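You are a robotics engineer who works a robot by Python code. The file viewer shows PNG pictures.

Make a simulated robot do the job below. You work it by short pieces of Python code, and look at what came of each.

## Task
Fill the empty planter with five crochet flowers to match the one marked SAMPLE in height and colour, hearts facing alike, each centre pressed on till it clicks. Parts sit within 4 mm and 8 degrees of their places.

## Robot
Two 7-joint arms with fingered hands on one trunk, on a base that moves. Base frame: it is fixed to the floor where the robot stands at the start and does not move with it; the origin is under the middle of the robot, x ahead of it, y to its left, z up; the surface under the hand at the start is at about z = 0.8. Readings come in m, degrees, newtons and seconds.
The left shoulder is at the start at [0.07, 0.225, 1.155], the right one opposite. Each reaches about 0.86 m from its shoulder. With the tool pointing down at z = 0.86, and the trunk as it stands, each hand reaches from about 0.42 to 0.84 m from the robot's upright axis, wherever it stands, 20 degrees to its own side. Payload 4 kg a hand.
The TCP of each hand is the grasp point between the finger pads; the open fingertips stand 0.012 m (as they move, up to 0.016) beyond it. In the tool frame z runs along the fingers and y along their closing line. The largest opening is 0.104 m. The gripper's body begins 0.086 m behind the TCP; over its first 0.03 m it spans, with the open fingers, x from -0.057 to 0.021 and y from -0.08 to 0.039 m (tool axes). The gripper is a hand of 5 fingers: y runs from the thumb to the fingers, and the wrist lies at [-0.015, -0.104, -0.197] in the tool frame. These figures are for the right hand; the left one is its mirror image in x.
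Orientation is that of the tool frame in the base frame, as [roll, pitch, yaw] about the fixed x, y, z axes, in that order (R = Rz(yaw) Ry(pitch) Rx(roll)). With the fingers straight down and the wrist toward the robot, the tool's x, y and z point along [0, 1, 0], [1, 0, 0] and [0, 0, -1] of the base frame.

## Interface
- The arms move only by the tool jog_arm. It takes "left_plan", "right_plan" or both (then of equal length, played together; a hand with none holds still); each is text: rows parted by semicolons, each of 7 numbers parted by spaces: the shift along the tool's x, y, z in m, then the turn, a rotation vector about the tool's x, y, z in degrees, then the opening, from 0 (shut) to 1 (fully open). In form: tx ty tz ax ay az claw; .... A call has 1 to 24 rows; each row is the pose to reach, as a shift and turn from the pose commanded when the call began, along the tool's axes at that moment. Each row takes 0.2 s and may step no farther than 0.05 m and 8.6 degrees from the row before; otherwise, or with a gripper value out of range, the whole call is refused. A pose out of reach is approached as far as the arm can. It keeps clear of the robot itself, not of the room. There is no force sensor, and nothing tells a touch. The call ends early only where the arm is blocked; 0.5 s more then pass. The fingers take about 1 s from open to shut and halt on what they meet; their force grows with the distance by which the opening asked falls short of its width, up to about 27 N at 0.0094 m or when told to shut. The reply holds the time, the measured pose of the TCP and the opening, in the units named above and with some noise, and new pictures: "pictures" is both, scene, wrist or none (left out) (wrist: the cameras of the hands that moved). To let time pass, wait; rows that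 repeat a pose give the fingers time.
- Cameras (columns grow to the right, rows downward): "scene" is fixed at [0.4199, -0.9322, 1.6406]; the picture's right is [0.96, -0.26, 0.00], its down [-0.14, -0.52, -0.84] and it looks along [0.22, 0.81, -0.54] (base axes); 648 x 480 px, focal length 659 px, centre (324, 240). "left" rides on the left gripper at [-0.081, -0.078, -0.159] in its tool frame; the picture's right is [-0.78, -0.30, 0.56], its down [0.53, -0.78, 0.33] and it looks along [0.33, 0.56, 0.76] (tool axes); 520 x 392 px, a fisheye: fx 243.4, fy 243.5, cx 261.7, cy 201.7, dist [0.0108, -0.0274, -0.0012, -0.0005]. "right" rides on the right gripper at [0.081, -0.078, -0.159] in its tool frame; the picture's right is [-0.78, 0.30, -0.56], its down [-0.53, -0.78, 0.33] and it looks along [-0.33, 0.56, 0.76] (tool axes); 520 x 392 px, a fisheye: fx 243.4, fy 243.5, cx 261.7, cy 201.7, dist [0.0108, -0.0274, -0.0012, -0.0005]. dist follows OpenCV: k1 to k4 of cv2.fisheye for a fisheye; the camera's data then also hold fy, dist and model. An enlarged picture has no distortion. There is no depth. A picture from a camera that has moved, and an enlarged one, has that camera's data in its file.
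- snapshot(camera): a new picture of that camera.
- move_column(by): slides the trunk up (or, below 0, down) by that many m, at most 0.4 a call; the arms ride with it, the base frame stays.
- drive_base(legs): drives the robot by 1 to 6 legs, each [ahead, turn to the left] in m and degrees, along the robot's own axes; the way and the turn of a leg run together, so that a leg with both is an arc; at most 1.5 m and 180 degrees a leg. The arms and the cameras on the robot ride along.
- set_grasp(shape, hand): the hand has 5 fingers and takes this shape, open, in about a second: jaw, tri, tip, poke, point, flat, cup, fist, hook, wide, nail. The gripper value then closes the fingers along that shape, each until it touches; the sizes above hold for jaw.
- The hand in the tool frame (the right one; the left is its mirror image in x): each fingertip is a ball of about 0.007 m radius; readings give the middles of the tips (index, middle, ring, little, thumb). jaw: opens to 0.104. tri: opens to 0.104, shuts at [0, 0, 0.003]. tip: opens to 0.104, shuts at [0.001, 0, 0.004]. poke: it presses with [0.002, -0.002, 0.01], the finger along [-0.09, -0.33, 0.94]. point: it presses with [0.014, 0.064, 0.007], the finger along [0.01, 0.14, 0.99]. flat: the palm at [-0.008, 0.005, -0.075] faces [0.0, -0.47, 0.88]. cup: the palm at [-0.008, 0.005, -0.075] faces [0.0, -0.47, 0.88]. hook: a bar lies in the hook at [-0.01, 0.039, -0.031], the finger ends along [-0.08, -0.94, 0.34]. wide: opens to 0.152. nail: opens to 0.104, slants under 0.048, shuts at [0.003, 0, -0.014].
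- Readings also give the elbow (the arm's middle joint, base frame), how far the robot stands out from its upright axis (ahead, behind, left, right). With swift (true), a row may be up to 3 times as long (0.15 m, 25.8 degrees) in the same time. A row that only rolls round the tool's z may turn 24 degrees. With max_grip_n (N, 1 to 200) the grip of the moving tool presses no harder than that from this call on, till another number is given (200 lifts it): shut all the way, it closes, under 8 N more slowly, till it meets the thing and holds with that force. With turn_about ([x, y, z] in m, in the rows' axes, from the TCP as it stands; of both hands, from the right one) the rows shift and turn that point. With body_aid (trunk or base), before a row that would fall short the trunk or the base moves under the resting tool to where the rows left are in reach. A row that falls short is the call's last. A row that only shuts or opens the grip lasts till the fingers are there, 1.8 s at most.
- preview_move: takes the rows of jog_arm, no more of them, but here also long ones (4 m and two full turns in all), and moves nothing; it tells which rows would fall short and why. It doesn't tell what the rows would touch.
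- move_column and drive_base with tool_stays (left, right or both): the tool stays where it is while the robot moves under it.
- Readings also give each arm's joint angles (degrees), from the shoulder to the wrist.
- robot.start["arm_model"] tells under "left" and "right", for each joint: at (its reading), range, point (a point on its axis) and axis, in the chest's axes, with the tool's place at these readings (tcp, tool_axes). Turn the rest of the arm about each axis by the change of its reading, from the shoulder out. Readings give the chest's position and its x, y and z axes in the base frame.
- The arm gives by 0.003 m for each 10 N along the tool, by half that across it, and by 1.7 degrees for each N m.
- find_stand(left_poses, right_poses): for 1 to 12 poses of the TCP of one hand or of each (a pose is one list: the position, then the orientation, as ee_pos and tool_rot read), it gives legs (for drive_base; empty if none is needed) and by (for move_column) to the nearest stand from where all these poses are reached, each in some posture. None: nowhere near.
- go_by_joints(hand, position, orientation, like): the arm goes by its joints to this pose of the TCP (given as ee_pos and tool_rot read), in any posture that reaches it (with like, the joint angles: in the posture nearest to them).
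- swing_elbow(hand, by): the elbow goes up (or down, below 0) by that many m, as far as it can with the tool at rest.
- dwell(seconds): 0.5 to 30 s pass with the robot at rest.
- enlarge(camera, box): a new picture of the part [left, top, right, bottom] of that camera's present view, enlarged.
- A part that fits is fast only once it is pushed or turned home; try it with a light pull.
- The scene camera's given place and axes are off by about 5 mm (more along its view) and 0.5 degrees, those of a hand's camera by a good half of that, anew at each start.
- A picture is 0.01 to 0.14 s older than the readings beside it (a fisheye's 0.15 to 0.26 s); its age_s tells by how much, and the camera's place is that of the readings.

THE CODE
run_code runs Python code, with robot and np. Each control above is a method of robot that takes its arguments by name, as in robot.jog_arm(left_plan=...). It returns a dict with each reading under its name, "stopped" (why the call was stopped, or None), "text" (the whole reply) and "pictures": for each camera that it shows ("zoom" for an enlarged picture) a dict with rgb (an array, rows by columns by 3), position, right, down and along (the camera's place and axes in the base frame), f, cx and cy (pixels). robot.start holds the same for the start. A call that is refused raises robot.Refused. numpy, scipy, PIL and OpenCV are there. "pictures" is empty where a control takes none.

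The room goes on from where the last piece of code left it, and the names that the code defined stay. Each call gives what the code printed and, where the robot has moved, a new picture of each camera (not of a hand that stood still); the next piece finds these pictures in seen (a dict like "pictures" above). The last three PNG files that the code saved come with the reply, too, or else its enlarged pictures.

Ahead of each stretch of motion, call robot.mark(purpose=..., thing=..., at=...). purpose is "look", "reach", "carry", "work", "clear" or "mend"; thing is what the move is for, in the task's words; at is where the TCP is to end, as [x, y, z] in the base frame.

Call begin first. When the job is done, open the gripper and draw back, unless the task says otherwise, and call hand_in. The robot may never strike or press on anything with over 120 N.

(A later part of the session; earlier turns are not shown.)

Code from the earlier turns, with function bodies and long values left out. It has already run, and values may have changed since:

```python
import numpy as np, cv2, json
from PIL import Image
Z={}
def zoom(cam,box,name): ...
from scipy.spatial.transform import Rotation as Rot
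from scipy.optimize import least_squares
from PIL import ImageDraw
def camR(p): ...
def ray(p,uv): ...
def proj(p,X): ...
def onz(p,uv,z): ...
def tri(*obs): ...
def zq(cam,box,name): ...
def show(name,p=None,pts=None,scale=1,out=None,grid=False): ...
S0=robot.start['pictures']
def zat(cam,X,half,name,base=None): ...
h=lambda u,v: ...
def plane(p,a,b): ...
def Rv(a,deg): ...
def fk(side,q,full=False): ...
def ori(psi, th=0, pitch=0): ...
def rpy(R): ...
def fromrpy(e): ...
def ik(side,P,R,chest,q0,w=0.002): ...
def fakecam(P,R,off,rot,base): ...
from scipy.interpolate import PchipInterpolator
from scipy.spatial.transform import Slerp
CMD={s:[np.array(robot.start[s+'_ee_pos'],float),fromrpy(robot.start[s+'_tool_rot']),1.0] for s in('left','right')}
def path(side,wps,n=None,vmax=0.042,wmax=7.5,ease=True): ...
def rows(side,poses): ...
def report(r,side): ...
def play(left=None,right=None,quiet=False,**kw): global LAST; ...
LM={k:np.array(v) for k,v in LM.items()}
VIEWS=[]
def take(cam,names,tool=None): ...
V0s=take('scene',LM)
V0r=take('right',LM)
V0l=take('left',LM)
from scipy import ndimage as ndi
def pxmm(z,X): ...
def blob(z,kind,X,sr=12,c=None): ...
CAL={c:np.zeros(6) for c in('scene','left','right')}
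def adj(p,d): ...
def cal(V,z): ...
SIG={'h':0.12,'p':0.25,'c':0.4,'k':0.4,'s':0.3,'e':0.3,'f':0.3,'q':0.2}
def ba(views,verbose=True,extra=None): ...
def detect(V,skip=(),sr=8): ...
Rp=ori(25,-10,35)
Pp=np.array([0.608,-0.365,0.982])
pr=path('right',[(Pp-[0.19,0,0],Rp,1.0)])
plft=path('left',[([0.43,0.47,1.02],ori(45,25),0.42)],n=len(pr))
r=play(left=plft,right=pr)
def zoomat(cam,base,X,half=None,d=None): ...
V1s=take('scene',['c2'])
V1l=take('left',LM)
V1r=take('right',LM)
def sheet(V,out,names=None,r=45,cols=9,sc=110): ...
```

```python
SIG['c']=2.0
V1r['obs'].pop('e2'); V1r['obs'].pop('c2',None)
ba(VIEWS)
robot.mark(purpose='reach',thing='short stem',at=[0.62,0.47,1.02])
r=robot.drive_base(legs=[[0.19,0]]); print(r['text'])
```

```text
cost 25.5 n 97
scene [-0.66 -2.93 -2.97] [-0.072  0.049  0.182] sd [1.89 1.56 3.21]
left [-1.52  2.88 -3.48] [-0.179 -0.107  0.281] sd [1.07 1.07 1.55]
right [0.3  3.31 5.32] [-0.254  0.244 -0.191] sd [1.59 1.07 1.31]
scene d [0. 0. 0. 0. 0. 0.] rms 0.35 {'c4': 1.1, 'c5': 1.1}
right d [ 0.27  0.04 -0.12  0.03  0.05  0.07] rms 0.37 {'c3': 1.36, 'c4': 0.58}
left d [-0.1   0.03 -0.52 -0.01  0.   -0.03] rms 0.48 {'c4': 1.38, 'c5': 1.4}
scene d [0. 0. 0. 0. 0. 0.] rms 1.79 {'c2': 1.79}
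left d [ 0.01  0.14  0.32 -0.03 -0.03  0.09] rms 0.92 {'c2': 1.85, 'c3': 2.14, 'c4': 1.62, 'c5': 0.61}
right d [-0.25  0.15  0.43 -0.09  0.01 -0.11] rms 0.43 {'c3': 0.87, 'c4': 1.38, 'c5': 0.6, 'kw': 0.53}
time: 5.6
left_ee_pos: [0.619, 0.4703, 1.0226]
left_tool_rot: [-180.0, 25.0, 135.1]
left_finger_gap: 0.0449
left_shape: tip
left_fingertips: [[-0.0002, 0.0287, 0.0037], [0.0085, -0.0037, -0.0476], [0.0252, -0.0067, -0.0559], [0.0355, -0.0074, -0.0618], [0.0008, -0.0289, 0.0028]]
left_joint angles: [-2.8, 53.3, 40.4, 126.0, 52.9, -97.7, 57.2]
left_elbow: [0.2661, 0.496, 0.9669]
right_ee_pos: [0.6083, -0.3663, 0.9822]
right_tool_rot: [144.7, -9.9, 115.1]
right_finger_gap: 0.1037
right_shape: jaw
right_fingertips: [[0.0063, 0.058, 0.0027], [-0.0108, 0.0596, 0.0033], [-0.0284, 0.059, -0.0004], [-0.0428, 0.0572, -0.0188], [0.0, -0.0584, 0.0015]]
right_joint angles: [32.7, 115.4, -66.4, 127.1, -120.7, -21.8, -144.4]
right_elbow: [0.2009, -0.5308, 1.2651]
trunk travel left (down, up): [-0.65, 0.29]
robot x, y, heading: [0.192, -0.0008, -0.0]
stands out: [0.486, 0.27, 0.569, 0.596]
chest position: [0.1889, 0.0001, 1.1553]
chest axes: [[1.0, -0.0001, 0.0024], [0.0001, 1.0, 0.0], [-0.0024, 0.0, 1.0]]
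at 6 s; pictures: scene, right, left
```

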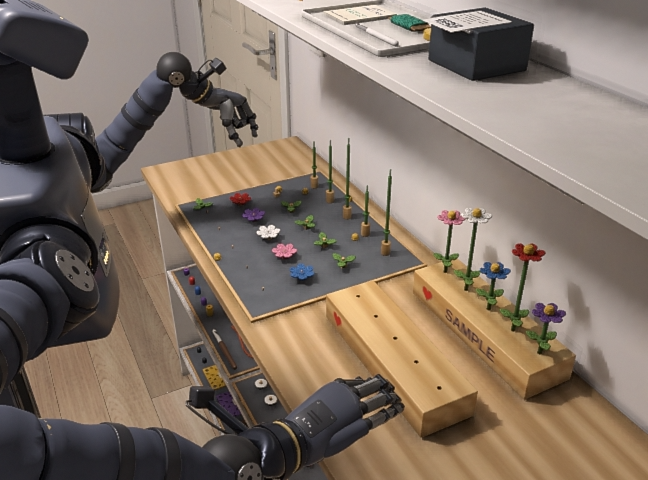

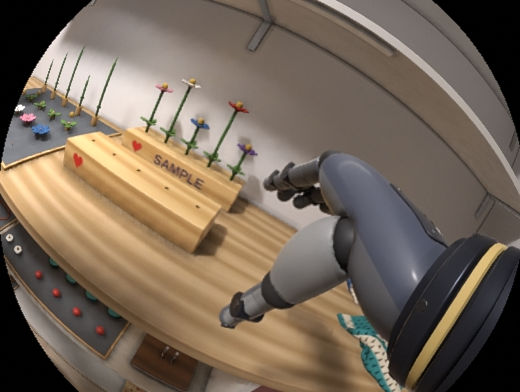

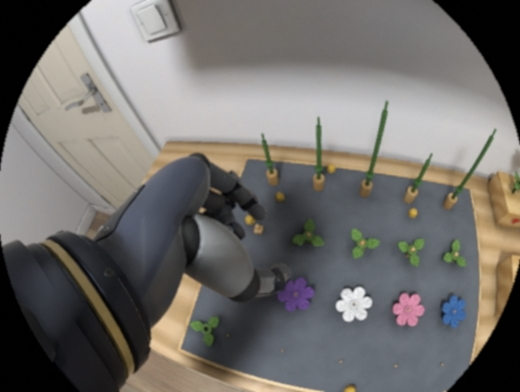

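```python
CMD['left'][0]=CMD['left'][0]+[0.1892,-0.0003,0.0]; CMD['right'][0]=CMD['right'][0]+[0.1892,-0.0003,0]
V2l=take('left',LM); V2r=take('right',[n for n in LM if n[0] in'hkse'])
detect(V2l); detect(V2r); V2r['obs'].pop('e2',None)
sheet(V2l,'sh_l',r=55); 
ba(VIEWS)
def tips(r,side='left'):
    P=np.array(r[side+'_ee_pos']); R=fromrpy(r[side+'_tool_rot']); T=np.array(r[side+'_fingertips'])
    return (P+T@R.T)
T=tips(r)
zs=zoomat('scene',V0s['base'],T[[0,4]].mean(0)+[0,0,0.02]); show('t1',adj(zs,CAL['scene']),pts=T[[0,4]],scale=1.5)
zl=zoomat('left',V2l['base'],T[[0,4]].mean(0),half=50); show('t2',adj(zl,CAL['left']),pts=T[[0,4]],scale=1.5)
```

```text
cost 73.9 n 121
scene [-4.76 -1.27  4.11] [-0.055  0.15   0.17 ] sd [1.78 1.44 2.86]
left [1.6  4.76 0.21] [-0.05  -0.125  0.274] sd [0.93 0.91 1.4 ]
right [-2.44  4.05  7.67] [-0.347  0.293 -0.135] sd [1.53 0.97 1.2 ]
scene d [0. 0. 0. 0. 0. 0.] rms 0.33 {'c4': 1.26, 'c5': 0.61}
right d [ 0.57  0.61 -0.78  0.08  0.06  0.08] rms 0.50 {'c3': 1.71, 'c4': 0.77, 'kp': 0.46, 'kw': 0.66}
left d [-0.21 -0.44 -1.06  0.08 -0.06 -0.01] rms 0.62 {'c4': 1.05, 'c5': 2.26, 'e2': 0.49}
scene d [0. 0. 0. 0. 0. 0.] rms 1.41 {'c2': 1.41}
left d [-0.78  0.9  -1.12 -0.    0.02  0.1 ] rms 0.93 {'c2': 2.18, 'c3': 1.78, 'c4': 1.39, 'c5': 1.13}
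right d [-1.05 -0.25 -0.55  0.03  0.03 -0.13] rms 0.48 {'c3': 0.95, 'c4': 1.52, 'c5': 0.95}
left d [ 1.08 -0.19  2.2  -0.1   0.01 -0.02] rms 0.94 {'c2': 0.63, 'c3': 0.77, 'c4': 1.11, 'c5': 2.83, 's1': 0.7, 's4': 0.69}
right d [ 0.33 -0.12  1.77 -0.19 -0.02  0.02] rms 0.33 {'kw': 0.55, 'kb': 0.46, 'kr': 0.59}
at 6 s; pictures: sh_l.png, t1.png, t2.png
```

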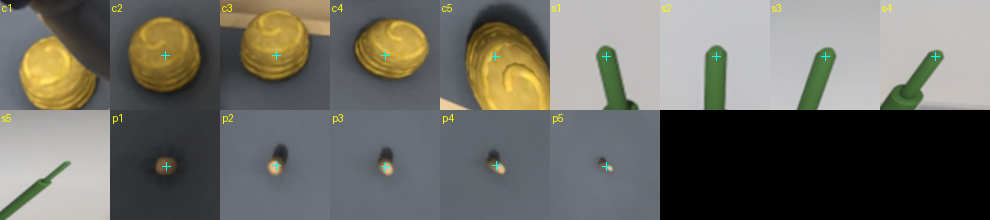

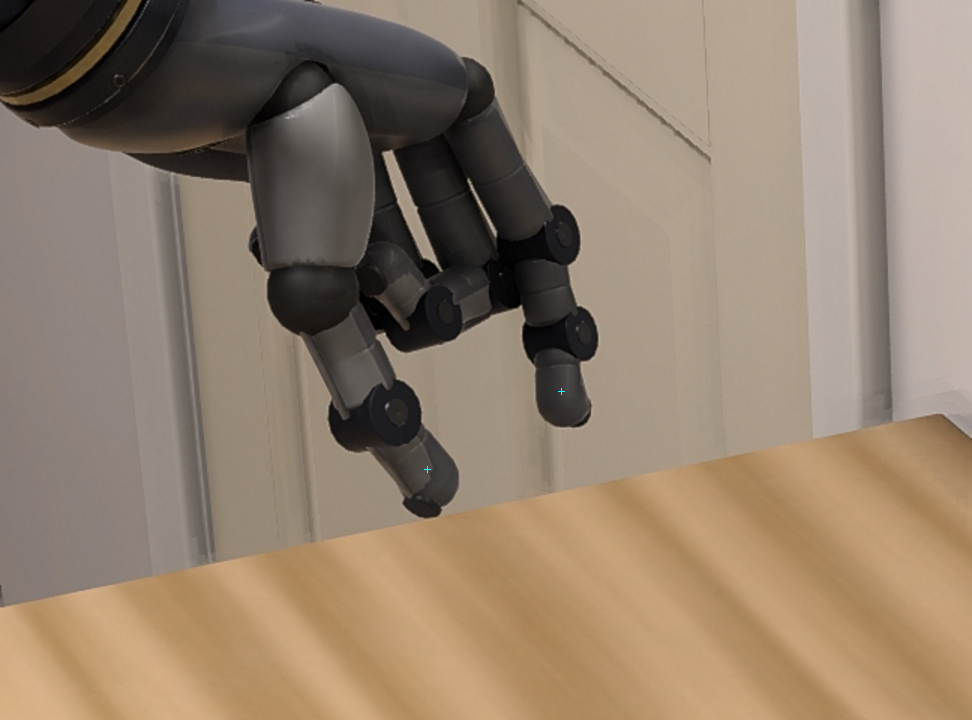

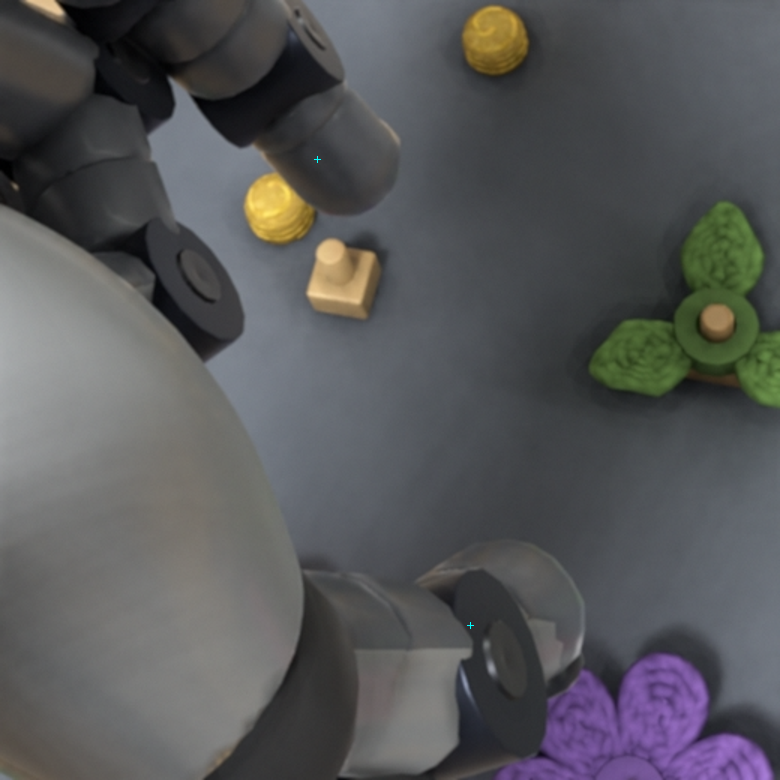

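```python
def camintool(r,p,side):
    P=np.array(r[side+'_ee_pos']); R=fromrpy(r[side+'_tool_rot'])
    return (R.T@(np.array(p['position'])-P)*1000).round(1), (R.T@camR(p)).T.round(4).tolist()
print(camintool(robot.start,S0['left'],'left')); print(camintool(LAST,V1l['base'],'left')); print(camintool(r,seen['left'],'left')); print(camintool(r,V2l['base'],'left'))
print(camintool(robot.start,S0['right'],'right')); print(camintool(LAST,V1r['base'],'right')); print(camintool(r,V2r['base'],'right'))
print(seen['left']['position'],V2l['base']['position'],V2l['base']['age_s'],[z['position'] for z in list(V2l['z'].values())[::5]])
print(V1l['base']['position'],V1l['base']['along'],V2l['base']['along'])
print(V1r['base']['position'],V2r['base']['position'],V1r['base']['along'],V2r['base']['along'])
```

```text
(array([ -80.3,  -80.5, -159.7]), [[-0.776, -0.2962, 0.5568], [0.5347, -0.7771, 0.3319], [0.3344, 0.5554, 0.7614]])
(array([ -80.9,  -78.2, -160.7]), [[-0.7772, -0.2937, 0.5565], [0.532, -0.7789, 0.332], [0.3359, 0.5541, 0.7617]])
(array([ -81.3,  -77.9, -159.4]), [[-0.7763, -0.2985, 0.5552], [0.5364, -0.7756, 0.3329], [0.3312, 0.5562, 0.7622]])
(array([ -81.3,  -77.9, -159.4]), [[-0.7763, -0.2985, 0.5552], [0.5364, -0.7756, 0.3329], [0.3312, 0.5562, 0.7622]])
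(array([  82.3,  -78. , -158.6]), [[-0.7768, 0.2958, -0.5559], [-0.5338, -0.7776, 0.3322], [-0.334, 0.5548, 0.762]])
(array([  79.7,  -78.4, -160.5]), [[-0.7772, 0.2959, -0.5554], [-0.5337, -0.7775, 0.3327], [-0.3334, 0.555, 0.7621]])
(array([  82.5,  -77.3, -159.7]), [[-0.7763, 0.2974, -0.5558], [-0.5349, -0.7773, 0.3311], [-0.3336, 0.5544, 0.7625]])
[0.5685 0.4106 1.2014] [0.5685 0.4106 1.2014] 0.219 [array([0.5685, 0.4106, 1.2014]), array([0.5685, 0.4106, 1.2014]), array([0.5685, 0.4106, 1.2014])]
[0.3787 0.4106 1.2005] [ 0.4028  0.377  -0.8341] [ 0.4081  0.3785 -0.8307]
[ 0.2494 -0.3736  1.0797] [ 0.4394 -0.3719  1.0808] [ 0.9263  0.1285 -0.3541] [ 0.9261  0.1283 -0.3548]
at 6 s; pictures: none, as the robot has not moved
```

```python
NOM={'left':(np.array([-0.0809,-0.0783,-0.1594]),None),'right':(np.array([0.0809,-0.0783,-0.1594]),None)}
CR=Rot.from_matrix(np.array([[-0.7766,0.2962,-0.5560],[-0.5341,-0.7774,0.3321],[-0.3337,0.5550,0.7620]]).T).as_matrix()
NOM['right']=(NOM['right'][0],CR); CL=np.diag([-1,1,1])@CR@np.diag([-1,1,1]); NOM['left']=(NOM['left'][0],CL)
print(CL.T)
def setpose(p,o,C):
    q=dict(p); q['position']=o; q['right'],q['down'],q['along']=C.T; return q
def fuse(V,r):
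    s=V['cam']; off,C=NOM[s]; b=V['base']
    R1=camR(b)@C.T; R2=fromrpy(r[s+'_tool_rot']); R=Rot.from_matrix([R1,R2]).mean(weights=[0.35,0.65]).as_matrix()
    P=0.35*(np.array(b['position'])-R@off)+0.65*np.array(r[s+'_ee_pos'])
    V['nom']=(P+R@off,R@C); V['tips']=np.array(r[s+'_fingertips'])[[0,4]]; V['gap']=r[s+'_finger_gap']
def cal(V,z):
    if 'nom' in V: z=setpose(z,*V['nom'])
    return adj(z,CAL[V['cam']]+V.get('d',np.zeros(6)))
def toolpose(V,d=None):
    off,C=NOM[V['cam']]; o,Cw=V['nom']; d=V.get('d',np.zeros(6)) if d is None else d
    R=Cw@Rot.from_rotvec(d[3:]).as_matrix()@C.T
    return o+Cw@d[:3]-R@off,R
fuse(V0l,robot.start); fuse(V0r,robot.start); fuse(V1l,LAST); fuse(V1r,LAST); fuse(V2l,r); fuse(V2r,r); LAST=r
def fitball(z,X,rad,dirs,rng=3.5,span=85,dbg=None):
    """fit the outline of a ball; dirs = picture direction of the free end"""
    im=ndi.gaussian_filter(z['rgb'].astype(float),(1,1,0)); o=np.array(z['position']); X=np.array(X,float)
    for it,rg in enumerate((rng,1.5,0.8)):
        w=(X-o)/np.linalg.norm(X-o); a=np.cross(w,camR(z)[:,1]); a/=np.linalg.norm(a); b=np.cross(w,a); c=proj(z,X); E=[]
        for t in np.radians(np.arange(0,360,5)):
            n=np.cos(t)*a+np.sin(t)*b; dd=proj(z,X+n*rad)-c
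            if dd@dirs/np.linalg.norm(dd)/np.linalg.norm(dirs)<np.cos(np.radians(span)): continue
            ss=np.arange(-rg,rg+.01,0.05)*1e-3; uv=proj(z,X+np.outer(rad+ss,n))
            pr=np.array([ndi.map_coordinates(im[...,k],[uv[:,1]-.5,uv[:,0]-.5],order=1,mode='nearest') for k in range(3)])
            g=np.linalg.norm(np.gradient(pr,axis=1),axis=0); j=g.argmax(); E.append((np.cos(t),np.sin(t),ss[j],uv[j]))
        A=np.array([e[:2] for e in E]); y=np.array([e[2] for e in E])
        s=least_squares(lambda x:np.r_[(A@x[:2]+x[2]-y)/0.00015,x[2]/0.0001],np.zeros(3),loss='cauchy',x_scale=1e-3)
        X=X+s.x[0]*a+s.x[1]*b; rad+=s.x[2]
    if dbg is not None: dbg+= [e[3] for e in E]
    return X,rad
def mark2(z,uvs,out,scale=1.5,crop=None):
    im=Image.fromarray(z['rgb']); x0=y0=0
    if crop is not None: im=im.crop(crop); x0,y0=crop[:2]
    im=im.resize((int(im.width*scale),int(im.height*scale)),Image.BICUBIC); d=ImageDraw.Draw(im)
    for u,v in uvs:
        u,v=(u-x0)*scale,(v-y0)*scale; d.ellipse([u-1.5,v-1.5,u+.5,v+.5],fill=(0,255,255))
    if out: im.save(out+'.png')
    return im
for z,V,cs,ds,nm in((zl,V2l,[(345,157),(510,615)],[(0.75,0.66),(0.55,-0.83)],'t2'),(zs,V0s,[(563,399),(427,474)],[(-0.35,1),(0.95,0.1)],'t1')):
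    zc=cal(V,z); dbg=[]
    for i in range(2):
        o,d=ray(zc,np.array(cs[i])/1.5); X=o+d*np.linalg.norm(T[[0,4]][i]-o)
        X,rad=fitball(zc,X,[0.0063,0.0072][i],np.array(ds[i]),dbg=dbg,rng=1.5,span=75); print(nm,i,rad,proj(zc,X)); dbg.append(proj(zc,X))
        Z[nm+'_%d'%i]=(z,proj(zc,X))
    mark2(z,dbg,nm)
```

```text
[[-0.7767 -0.2962  0.5559]
 [ 0.5342 -0.7774  0.3321]
 [ 0.3338  0.5549  0.762 ]]
t2 0 0.00650207766454299 [228.9569 106.7319]
t2 1 0.007887687711187674 [336.2455 414.3139]
t1 0 0.008078685086640319 [377.8965 264.6121]
t1 1 0.00842175972101746 [283.4113 318.9135]
at 6 s; pictures: t2.png, t1.png
```

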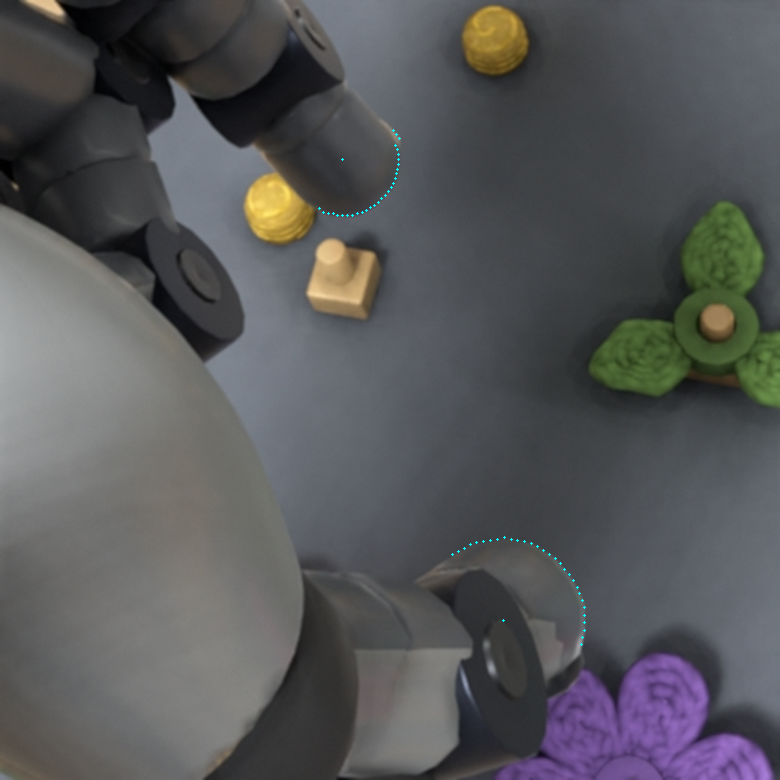

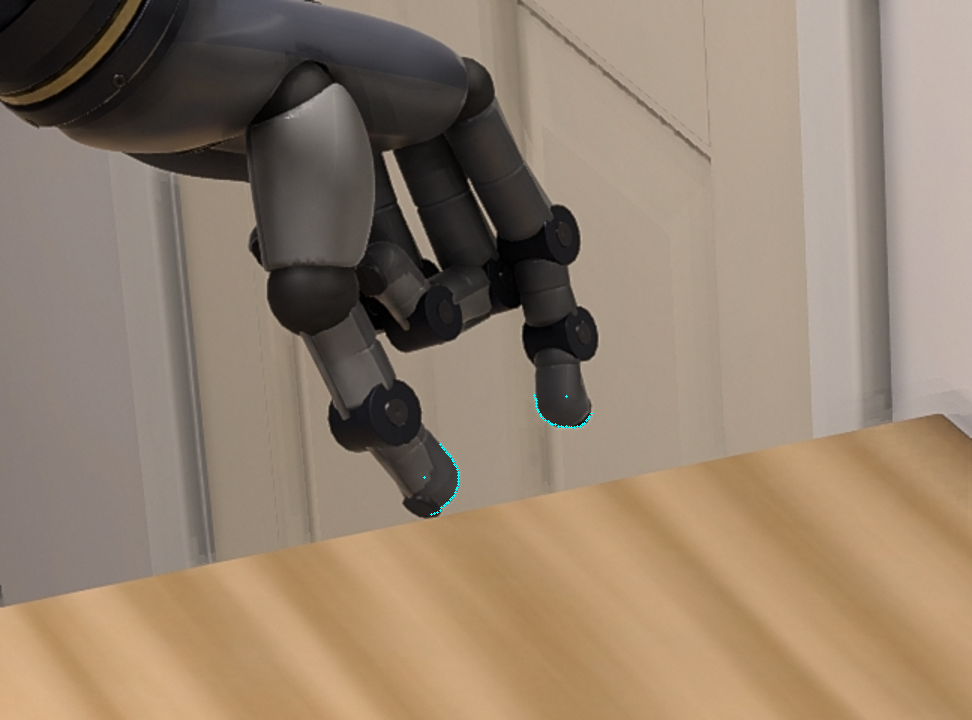

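```python
FT=[]  # (hand view, observing view, zoom, uv, tip in tool frame, sigma)
tt=np.array([[-0.0002,0.0287,0.0038],[0.0006,-0.0289,0.0029]])
FT.append((V2l,V2l,zl,Z['t2_0'][1],tt[0],0.0004)); FT.append((V2l,V2l,zl,Z['t2_1'][1],tt[1],0.0004))
FT.append((V2l,V0s,zs,np.array([562.5,400.5])/1.5,tt[0],0.0005)); FT.append((V2l,V0s,zs,np.array([428.5,476.5])/1.5,tt[1],0.0005))
def ba(views,verbose=True):
    cnt={}
    for V in views:
        for n in V['obs']: cnt[n]=cnt.get(n,0)+1
    names=[n for n in cnt if cnt[n]>1]; hv=[V for V in views if V['cam']!='scene']; hi={id(V):j for j,V in enumerate(hv)}
    cams=['scene','left','right']
    x0=np.r_[np.concatenate([CAL[c] for c in cams]),np.concatenate([V.get('d',np.zeros(6)) for V in hv]),np.concatenate([LM[n] for n in names])]
    obs=[]
    nom=lambda V:V.get('nom') or (np.array(V['base']['position']),camR(V['base']))
    for V in views:
        ns=[n for n in V['obs'] if n in names]
        if not ns: continue
        dirs=np.array([camR(V['z'][n]).T@ray(V['z'][n],V['obs'][n]+0.5)[1] for n in ns]); o,R0=nom(V)
        obs.append((V,R0,o,ns,[names.index(n) for n in ns],dirs,np.array([SIG[n[0]] for n in ns])*1e-3,hi.get(id(V),-1)))
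    ft=[(H,V,camR(z).T@ray(z,uv)[1],t,sg,nom(V)) for H,V,z,uv,t,sg in FT if id(H) in hi]
    def f(x,det=False):
        C=x[:18].reshape(3,6); D=x[18:18+6*len(hv)].reshape(-1,6); L=x[18+6*len(hv):].reshape(-1,3); out=[];dd=[]
        for V,R0,o,ns,ix,dirs,sg,j in obs:
            d=C[cams.index(V['cam'])]+(D[j] if j>=0 else 0)
            c=(L[ix]-o-R0@d[:3])@(R0@Rot.from_rotvec(d[3:]).as_matrix())
            e=np.cross(c,dirs); out.append((e/sg[:,None]).ravel()); dd.append(dict(zip(ns,(np.linalg.norm(e,axis=1)*1000).round(2))))
        fe=[]
        for H,V,dr,t,sg,(o,R0) in ft:
            P,R=toolpose(H,D[hi[id(H)]]); d=C[cams.index(V['cam'])]+(D[hi[id(V)]] if id(V) in hi else 0)
            e=np.cross((P+R@t-o-R0@d[:3])@(R0@Rot.from_rotvec(d[3:]).as_matrix()),dr); out.append(e/sg); fe.append(round(np.linalg.norm(e)*1000,2))
        if det: return dd,fe
        o=np.concatenate(out); o=np.sign(o)*np.sqrt(2*4*(np.sqrt(1+o*o/4)-1))
        pr=[C[0]/np.r_[.004,.004,.008,[np.radians(.4)]*3],C[1]/np.r_[[.003]*3,[np.radians(.25)]*3],C[2]/np.r_[[.003]*3,[np.radians(.25)]*3],(D/np.r_[[.0007]*3,[np.radians(.12)]*3]).ravel()]
        ex=[]; Ld=dict(zip(names,L))
        for grp in(['h1','h2','h3','h4','h5'],['p1','p2','p3','p4','p5'],['s1','s4'],['s3','s5'],['kw','kr'],['kb','kv'],['e1','e2']):
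            zs_=np.array([Ld[g][2] for g in grp if g in Ld])
            if len(zs_)>1: ex.append((zs_-zs_.mean())/0.00015)
        return np.concatenate([o]+pr+ex)
    s=least_squares(f,x0,x_scale=0.001,method='lm'); x=s.x
    for i,c in enumerate(cams): CAL[c]=x[6*i:6*i+6]
    for j,V in enumerate(hv): V['d']=x[18+6*j:24+6*j]
    for i,n in enumerate(names): LM[n]=x[18+6*len(hv)+3*i:][:3]
    cov=np.linalg.inv(s.jac.T@s.jac); sd=np.sqrt(np.diag(cov))
    print('cost',round(s.cost,1),'n',sum(len(o[3]) for o in obs))
    for i,c in enumerate(cams): print(c,(CAL[c][:3]*1000).round(2),np.degrees(CAL[c][3:]).round(3),'sd',(sd[6*i:6*i+3]*1000).round(2))
    dd,fe=f(x,True); print('tips',np.array(fe))
    if verbose:
        for o,d in zip(obs,dd):
            d={k:v for k,v in d.items() if k[0]!='c'}
            if d: print(o[0]['cam'],'d',(o[0].get('d',np.zeros(6))*[1e3,1e3,1e3,57.3,57.3,57.3]).round(2),'rms %.2f'%np.sqrt(np.mean(np.square(list(d.values())))),{k:float(v) for k,v in d.items() if v>0.45})
V2l['obs'].pop('c5',None)
ba(VIEWS)
for k,v in LM.items(): print(k,v,end='; ')
for V in(V0l,V1l,V2l): print(toolpose(V)[0],V['cmd'][0])
```

```text
cost 81.3 n 120
scene [-4.81 -2.86  8.25] [-0.096  0.184  0.255] sd [1.83 1.35 2.57]
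left [-0.48  4.5   2.67] [ 0.084 -0.08   0.283] sd [0.42 0.45 0.71]
right [-4.98  1.91  9.22] [-0.405  0.289 -0.104] sd [1.24 0.95 0.94]
tips [0.56 0.99 1.02 0.94]
scene d [0. 0. 0. 0. 0. 0.] rms 0.19 {}
right d [ 0.25  0.18 -1.01  0.09  0.05  0.11] rms 0.27 {'kw': 0.63}
left d [-0.17  0.73 -1.57 -0.06 -0.08  0.06] rms 0.20 {}
left d [-0.5   0.46 -0.97 -0.08  0.04  0.  ] rms 0.13 {}
right d [-0.46  0.21 -0.68  0.01  0.07 -0.12] rms 0.21 {}
left d [ 1.86 -0.24  2.01  0.04  0.15 -0.02] rms 0.56 {'s1': 1.16, 's2': 0.55, 's4': 0.93}
right d [-0.07 -0.29  2.19 -0.2  -0.05 -0.01] rms 0.27 {'kw': 0.5, 'kr': 0.48}
h1 [0.7518 0.0358 0.8577]; h2 [ 0.7645 -0.0309  0.8576]; h3 [ 0.7774 -0.0976  0.8576]; h4 [ 0.79   -0.1642  0.8576]; h5 [ 0.8028 -0.2309  0.8576]; c1 [0.7138 0.5915 0.8145]; c2 [0.7768 0.5562 0.8104]; c3 [0.8744 0.4856 0.8113]; c4 [0.8337 0.308  0.8105]; c5 [0.5128 0.3131 0.8104]; s1 [0.8093 0.5844 0.9356]; s2 [0.8276 0.4966 0.9756]; s3 [0.8459 0.4085 1.0157]; s4 [0.8643 0.3206 0.9358]; s5 [0.8826 0.2329 1.0157]; kp [0.9471 0.0642 0.9921]; kw [ 0.9612 -0.0021  1.0321]; kb [ 0.9754 -0.0685  0.9521]; kr [ 0.9894 -0.1347  1.0321]; kv [ 1.0035 -0.2014  0.9521]; p1 [0.5162 0.5226 0.8098]; p2 [0.5345 0.4351 0.8097]; p3 [0.5528 0.3478 0.8098]; p4 [0.571  0.2601 0.8096]; p5 [0.5893 0.1723 0.8096]; e1 [0.7026 0.0101 0.8319]; e2 [0.8985 0.0377 0.8319]; [0.3726 0.3932 1.0589] [0.374  0.3925 1.0577]
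[0.4286 0.4691 1.0214] [0.43 0.47 1.02]
[0.6215 0.4691 1.0208] [0.6192 0.4697 1.02  ]
at 6 s; pictures: none, as the robot has not moved
```

```python
for V in(V0l,V0r,V1l,V1r): V['pre']=True; V['nom0']=V['nom']
def setbase(b):
    Rb=Rv([0,0,1],np.degrees(b[2])+1e-12)
    for V in VIEWS:
        if V.get('pre'): V['nom']=(Rb@V['nom0'][0]+[b[0],b[1],0],Rb@V['nom0'][1])
import io,contextlib,re
def bacost(b):
    setbase(b); s=io.StringIO()
    with contextlib.redirect_stdout(s): ba(VIEWS,False)
    return float(re.search(r'cost ([\d.]+)',s.getvalue()).group(1))
# quadratic fit over the base offset
pts=[np.array([a,b,c]) for a,b,c in[(0,0,0),(-1,0,0),(-2,0,0),(0,1,0),(0,-1,0),(0,0,1),(0,0,-1),(-1,1,0),(-1,0,1),(0,1,1),(-1,-1,-1)]]
sc3=np.array([0.002,0.002,0.003]); cs=[bacost(p*sc3) for p in pts]; print(cs)
A=np.array([[1,*p,p[0]**2,p[1]**2,p[2]**2,p[0]*p[1],p[0]*p[2],p[1]*p[2]] for p in pts]); k=np.linalg.lstsq(A,cs,rcond=None)[0]
H=np.array([[2*k[4],k[7],k[8]],[k[7],2*k[5],k[9]],[k[8],k[9],2*k[6]]])+np.eye(3)*0.3; b=-np.linalg.solve(H,k[1:4])*sc3; print(b)
setbase(b); ba(VIEWS)
for k_,v in LM.items(): print(k_,v,end='; ')
for V in(V0l,V1l,V2l): print(toolpose(V)[0],V['cmd'][0])
```

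```text
[81.3, 69.0, 63.2, 84.1, 85.4, 82.2, 89.1, 71.3, 70.0, 90.5, 86.9]
[-0.0046 -0.0001  0.0012]
cost 62.2 n 120
scene [-5.54 -2.9   3.49] [-0.099  0.117  0.191] sd [1.83 1.35 2.57]
left [-0.69  4.03  1.89] [ 0.034 -0.084  0.25 ] sd [0.41 0.45 0.72]
right [-2.96  2.23  8.68] [-0.351  0.255 -0.117] sd [1.24 0.95 0.95]
tips [0.3  0.99 1.72 1.71]
scene d [0. 0. 0. 0. 0. 0.] rms 0.18 {}
right d [ 0.17 -0.77 -0.27  0.12  0.1   0.13] rms 0.24 {'kw': 0.52}
left d [-0.41  0.08 -1.29  0.01 -0.11  0.05] rms 0.19 {}
left d [-0.11 -0.27 -0.59  0.01  0.05 -0.01] rms 0.13 {}
right d [ 0.06  0.43  0.16 -0.02  0.11 -0.12] rms 0.22 {}
left d [ 0.45  0.77  0.99 -0.08  0.04  0.  ] rms 0.41 {'s1': 0.89, 's4': 0.67}
right d [-0.4   0.46  0.58 -0.19 -0.15 -0.03] rms 0.15 {}
h1 [0.7498 0.0355 0.8578]; h2 [ 0.7627 -0.0314  0.8578]; h3 [ 0.7756 -0.0982  0.8578]; h4 [ 0.7884 -0.165   0.8578]; h5 [ 0.8014 -0.2319  0.8578]; c1 [0.7138 0.5915 0.8145]; c2 [0.774  0.5577 0.8103]; c3 [0.872  0.4869 0.8113]; c4 [0.8315 0.3088 0.8105]; c5 [0.5096 0.3133 0.8103]; s1 [0.8066 0.5861 0.936 ]; s2 [0.8251 0.498  0.9761]; s3 [0.8435 0.4096 1.0163]; s4 [0.8622 0.3215 0.9362]; s5 [0.8806 0.2335 1.0164]; kp [0.9456 0.0644 0.9927]; kw [ 0.9598 -0.0022  1.0329]; kb [ 0.9742 -0.0687  0.9526]; kr [ 0.9883 -0.1351  1.0329]; kv [ 1.0026 -0.2019  0.9525]; p1 [0.5127 0.5236 0.8096]; p2 [0.5311 0.4358 0.8096]; p3 [0.5496 0.3482 0.8096]; p4 [0.568  0.2602 0.8095]; p5 [0.5866 0.1722 0.8095]; e1 [0.7004 0.0097 0.8319]; e2 [0.897  0.0377 0.832 ]; [0.3685 0.3934 1.0591] [0.374  0.3925 1.0577]
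[0.4246 0.4696 1.0214] [0.43 0.47 1.02]
[0.6191 0.4698 1.0212] [0.6192 0.4697 1.02  ]
at 6 s; pictures: none, as the robot has not moved
```

```python
def path(side,wps,n=None,vmax=0.046,wmax=8.0,slow=2.5):
    P0,R0,g0=CMD[side]; Ps=[P0];Rs=[R0];gs=[g0]; sp=[]
    for w in wps:
        P,R,g=w[:3]; sp.append(w[3] if len(w)>3 else vmax)
        Ps.append(Ps[-1] if P is None else np.array(P,float)); Rs.append(Rs[-1] if R is None else R); gs.append(gs[-1] if g is None else g)
    d=[max(np.linalg.norm(Ps[i+1]-Ps[i])/sp[i],np.degrees(Rot.from_matrix(Rs[i+1]@Rs[i].T).magnitude())/wmax,0.2) for i in range(len(wps))]
    t=np.r_[0,np.cumsum(d)]
    fP=PchipInterpolator(t,np.array(Ps)); fR=Slerp(t,Rot.from_matrix(np.array(Rs)))
    m=n or max(2,int(np.ceil(t[-1]+slow*0.6)))
    while True:
        i=np.arange(1,m+1); w=np.minimum(1,np.minimum((i-0.2)/1.8,((m+0.4-i)/slow)**1.3)); s=np.cumsum(w)/w.sum()
        tt=np.clip(s*t[-1],0,t[-1]); out=[(fP(a),fR(a).as_matrix(),float(np.interp(a,t,gs))) for a in tt]
        pr=[(P0,R0,g0)]+out
        ok=all(np.linalg.norm(pr[i+1][0]-pr[i][0])<0.0495 and np.degrees(Rot.from_matrix(pr[i+1][1]@pr[i][1].T).magnitude())<8.4 for i in range(m))
        if ok or n: return out
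        m+=1
PIN=np.array([0.0002,0.0005,0.0034])
def tcp(X,R): return np.array(X)-R@PIN
def check(ps):
    for i in range(0,len(ps),24):
        if i==0: print(len(ps),robot.preview_move(left_plan=rows('left',ps[:24]))['text'].split('\n')[0])
        else: print(robot.preview_move(left_plan=rows('left',ps[::2][-23:]+ps[-1:]))['text'].split('\n')[0]); break
def look(cam,names):
    V=take(cam,names)
    if cam!='scene': fuse(V,LAST)
    return V
R=ori(45,25); G=np.array([0.808,0.585,0.906])
ps=path('left',[(tcp(G,R)-0.055*R[:,2],R,0.32),(tcp(G,R),R,0.3,0.02)]); check(ps)
robot.mark(purpose='reach',thing='short stem',at=tcp(G,R).round(3).tolist())
r=play(left=ps)
V3l=look('left',[n for n in LM if n[0] in'sp']); detect(V3l); sheet(V3l,'sh_l',r=55)
V3r=look('right',[n for n in LM if n[0] in'hk']); detect(V3r)
zs=zoomat('scene',V0s['base'],G); show('t1',cal(V0s,zs),pts=tips(r)[[0,4]],scale=1.5)
zl=zoomat('left',V3l['base'],G,half=40); show('t2',cal(V3l,zl),pts=tips(r)[[0,4]],scale=1.5)
```

```text
13 every row is in reach
left t=8.5 pos [0.8089 0.5865 0.91  ] err mm [2.1 1.  0.8] rot err [-0.13  0.13  0.02] gap 0.0334 elbow [0.3828, 0.4904, 0.9975] q [31.5, 52.8, -0.6, 71.1, 46.2, -65.1, 38.1] stopped None
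at 9 s; pictures: scene, left, sh_l.png, t1.png, t2.png
```

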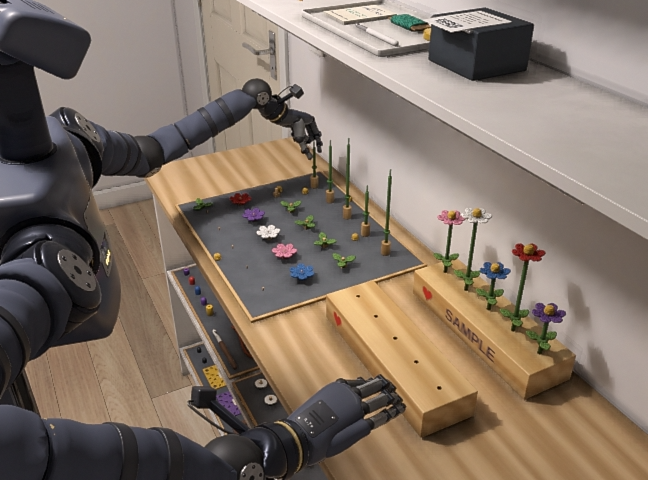

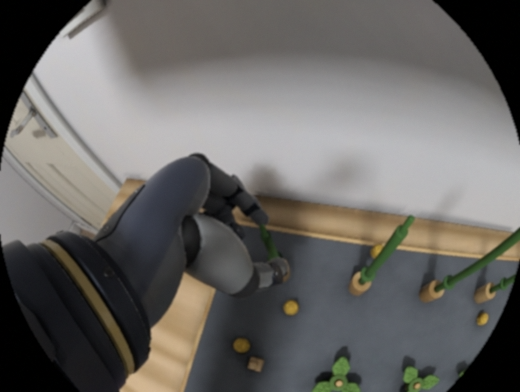

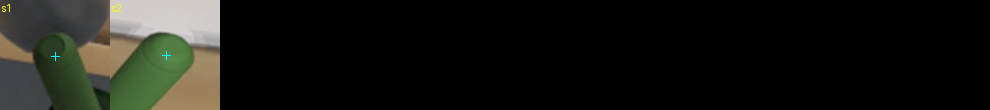

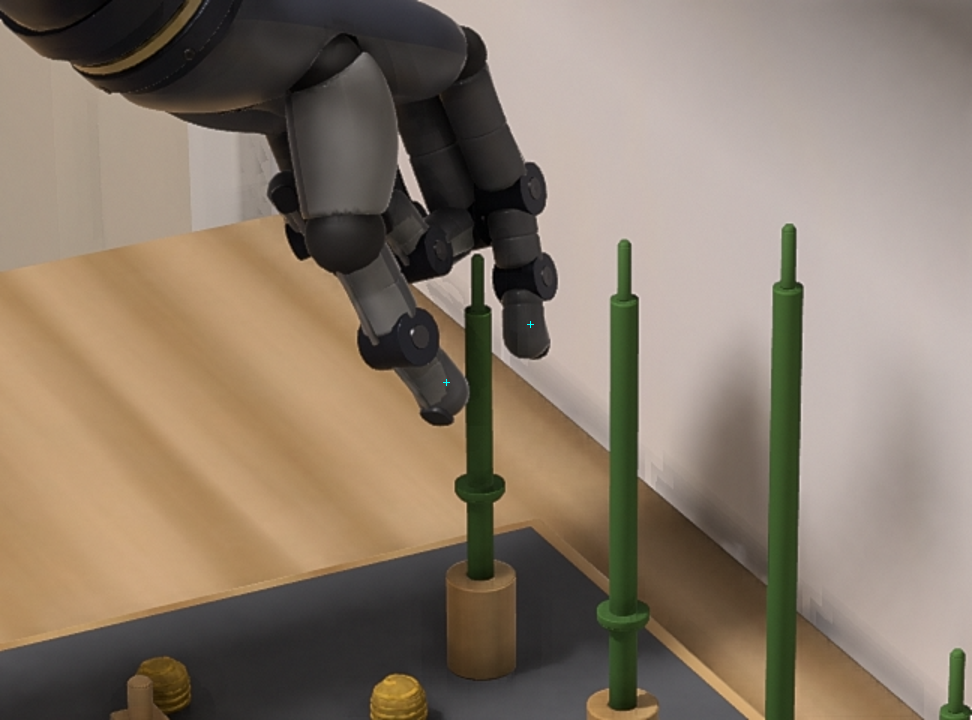

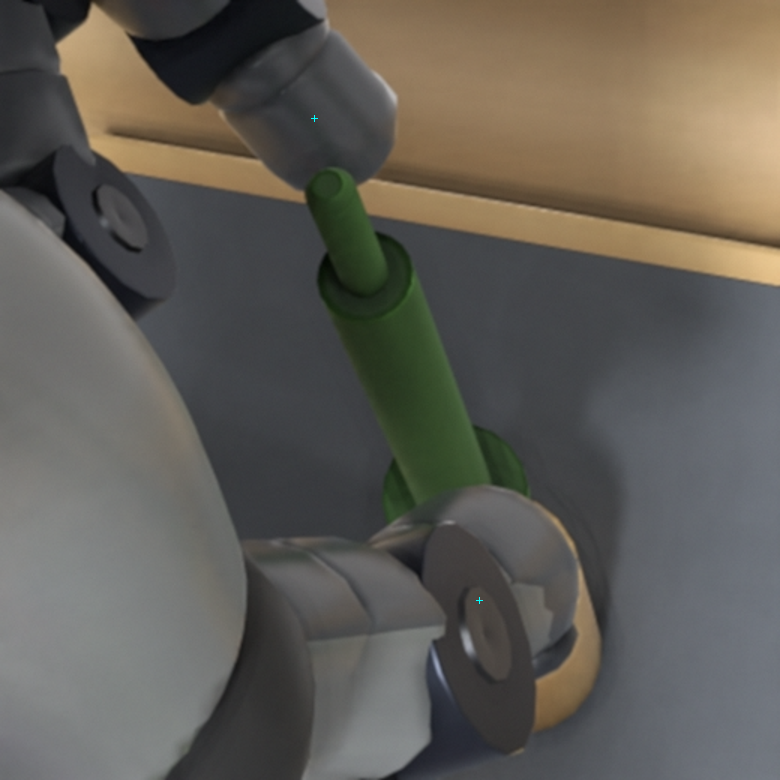

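```python
def camtcp(V):
    off,C=NOM[V['cam']]; R1=camR(V['base'])@C.T
    return np.array(V['base']['position'])-V['cmd'][1]@off,R1
for V in(V0l,V1l,V2l,V3l,V0r,V1r,V2r,V3r):
    P,R1=camtcp(V); print(V['cam'],((P-V['cmd'][0])*1000).round(1),np.degrees(Rot.from_matrix(R1@V['cmd'][1].T).as_rotvec()).round(2))
print(r['right_ee_pos'],CMD['right'][0],r['left_fingertips'],r['chest position'],r['chest axes'],r['robot x, y, heading'])
RAD=[0.0065,0.0078]
def fitball(z,X,rad,dirs,rng=2.5,span=75,dbg=None):
    im=ndi.gaussian_filter(z['rgb'].astype(float),(1,1,0)); o=np.array(z['position']); X=np.array(X,float)
    for it,rg in enumerate((rng,1.2,0.6)):
        w=(X-o)/np.linalg.norm(X-o); a=np.cross(w,camR(z)[:,1]); a/=np.linalg.norm(a); b=np.cross(w,a); c=proj(z,X); E=[]
        for t in np.radians(np.arange(0,360,5)):
            n=np.cos(t)*a+np.sin(t)*b; dd=proj(z,X+n*rad)-c
            if dd@dirs/np.linalg.norm(dd)/np.linalg.norm(dirs)<np.cos(np.radians(span)): continue
            ss=np.arange(-rg,rg+.01,0.05)*1e-3; uv=proj(z,X+np.outer(rad+ss,n))
            pr=np.array([ndi.map_coordinates(im[...,k],[uv[:,1]-.5,uv[:,0]-.5],order=1,mode='nearest') for k in range(3)])
            g=np.linalg.norm(np.gradient(pr,axis=1),axis=0); j=g.argmax(); E.append((np.cos(t),np.sin(t),ss[j],uv[j]))
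        A=np.array([e[:2] for e in E]); y=np.array([e[2] for e in E])
        s=least_squares(lambda x:(A@x-y)/0.00015,np.linalg.lstsq(A,y,rcond=None)[0]*0.7,loss='cauchy',x_scale=1e-3)
        X=X+s.x[0]*a+s.x[1]*b
    if dbg is not None: dbg+= [e[3] for e in E]
    return X
ims=[]
for z,V,cs,ds,sp in((zl,V3l,[(318,117),(487,580)],[(0.2,1),(0.45,-0.9)],[85,65]),(zs,V0s,[(526,333),(438,392)],[(-0.8,0.6),(0.95,0.0)],[60,60])):
    zc=cal(V,z); dbg=[]
    for i in range(2):
        o,d=ray(zc,np.array(cs[i])/1.5); X=o+d*np.linalg.norm(tips(r)[[0,4]][i]-o)
        X=fitball(zc,X,RAD[i],np.array(ds[i]),dbg=dbg,rng=1.2,span=sp[i]); dbg.append(proj(zc,X)); print(proj(zc,X)*1.5)
        FT.append((V3l,V,z,proj(zc,X),np.array([[-0.0001,0.0228,0.004],[0.0006,-0.0231,0.003]])[i],0.0005))
    ims.append(mark2(z,dbg,None,scale=1.2 if V is V3l else 3,crop=None if V is V3l else (240,140,400,348)))
def cat(ims,out):
    im=Image.new('RGB',(sum(i.width for i in ims),max(i.height for i in ims))); x=0
    for i in ims: im.paste(i,(x,0)); x+=i.width
    im.save(out+'.png')
cat(ims,'t1')
```

```text
left [-1.4  0.7  0.2] [ 0.06 -0.02 -0.01]
left [-0.1  0.2  1.8] [-0.15  0.2   0.08]
left [0.5 0.5 2.7] [ 0.02 -0.11 -0.06]
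left [ 3.7  1.5 -0.7] [ 0.06  0.06 -0.01]
right [ 0.4  1.3 -0.6] [ 0.   -0.    0.07]
right [-0.2 -1.6 -0.7] [ 0.08 -0.3   0.06]
right [0.6 0.4 0.4] [-0.02 -0.27  0.09]
right [ 3.9 -0.7 -0.9] [ 0.   -0.12 -0.01]
[0.6107, -0.3645, 0.9821] [ 0.6072 -0.3653  0.982 ] [[-0.0003, 0.0233, 0.0036], [0.0085, -0.0037, -0.0476], [0.0252, -0.0069, -0.055], [0.0362, -0.0076, -0.0608], [0.0, -0.0238, 0.0025]] [0.1922, -0.0012, 1.1571] [[1.0, -0.0002, -0.0001], [0.0002, 1.0, 0.0], [0.0001, 0.0, 1.0]] [0.192, -0.0008, -0.0]
[323.9502 123.5821]
[484.6864 586.4036]
[525.4556 335.8277]
[442.5911 391.0463]
at 9 s; pictures: t1.png
```

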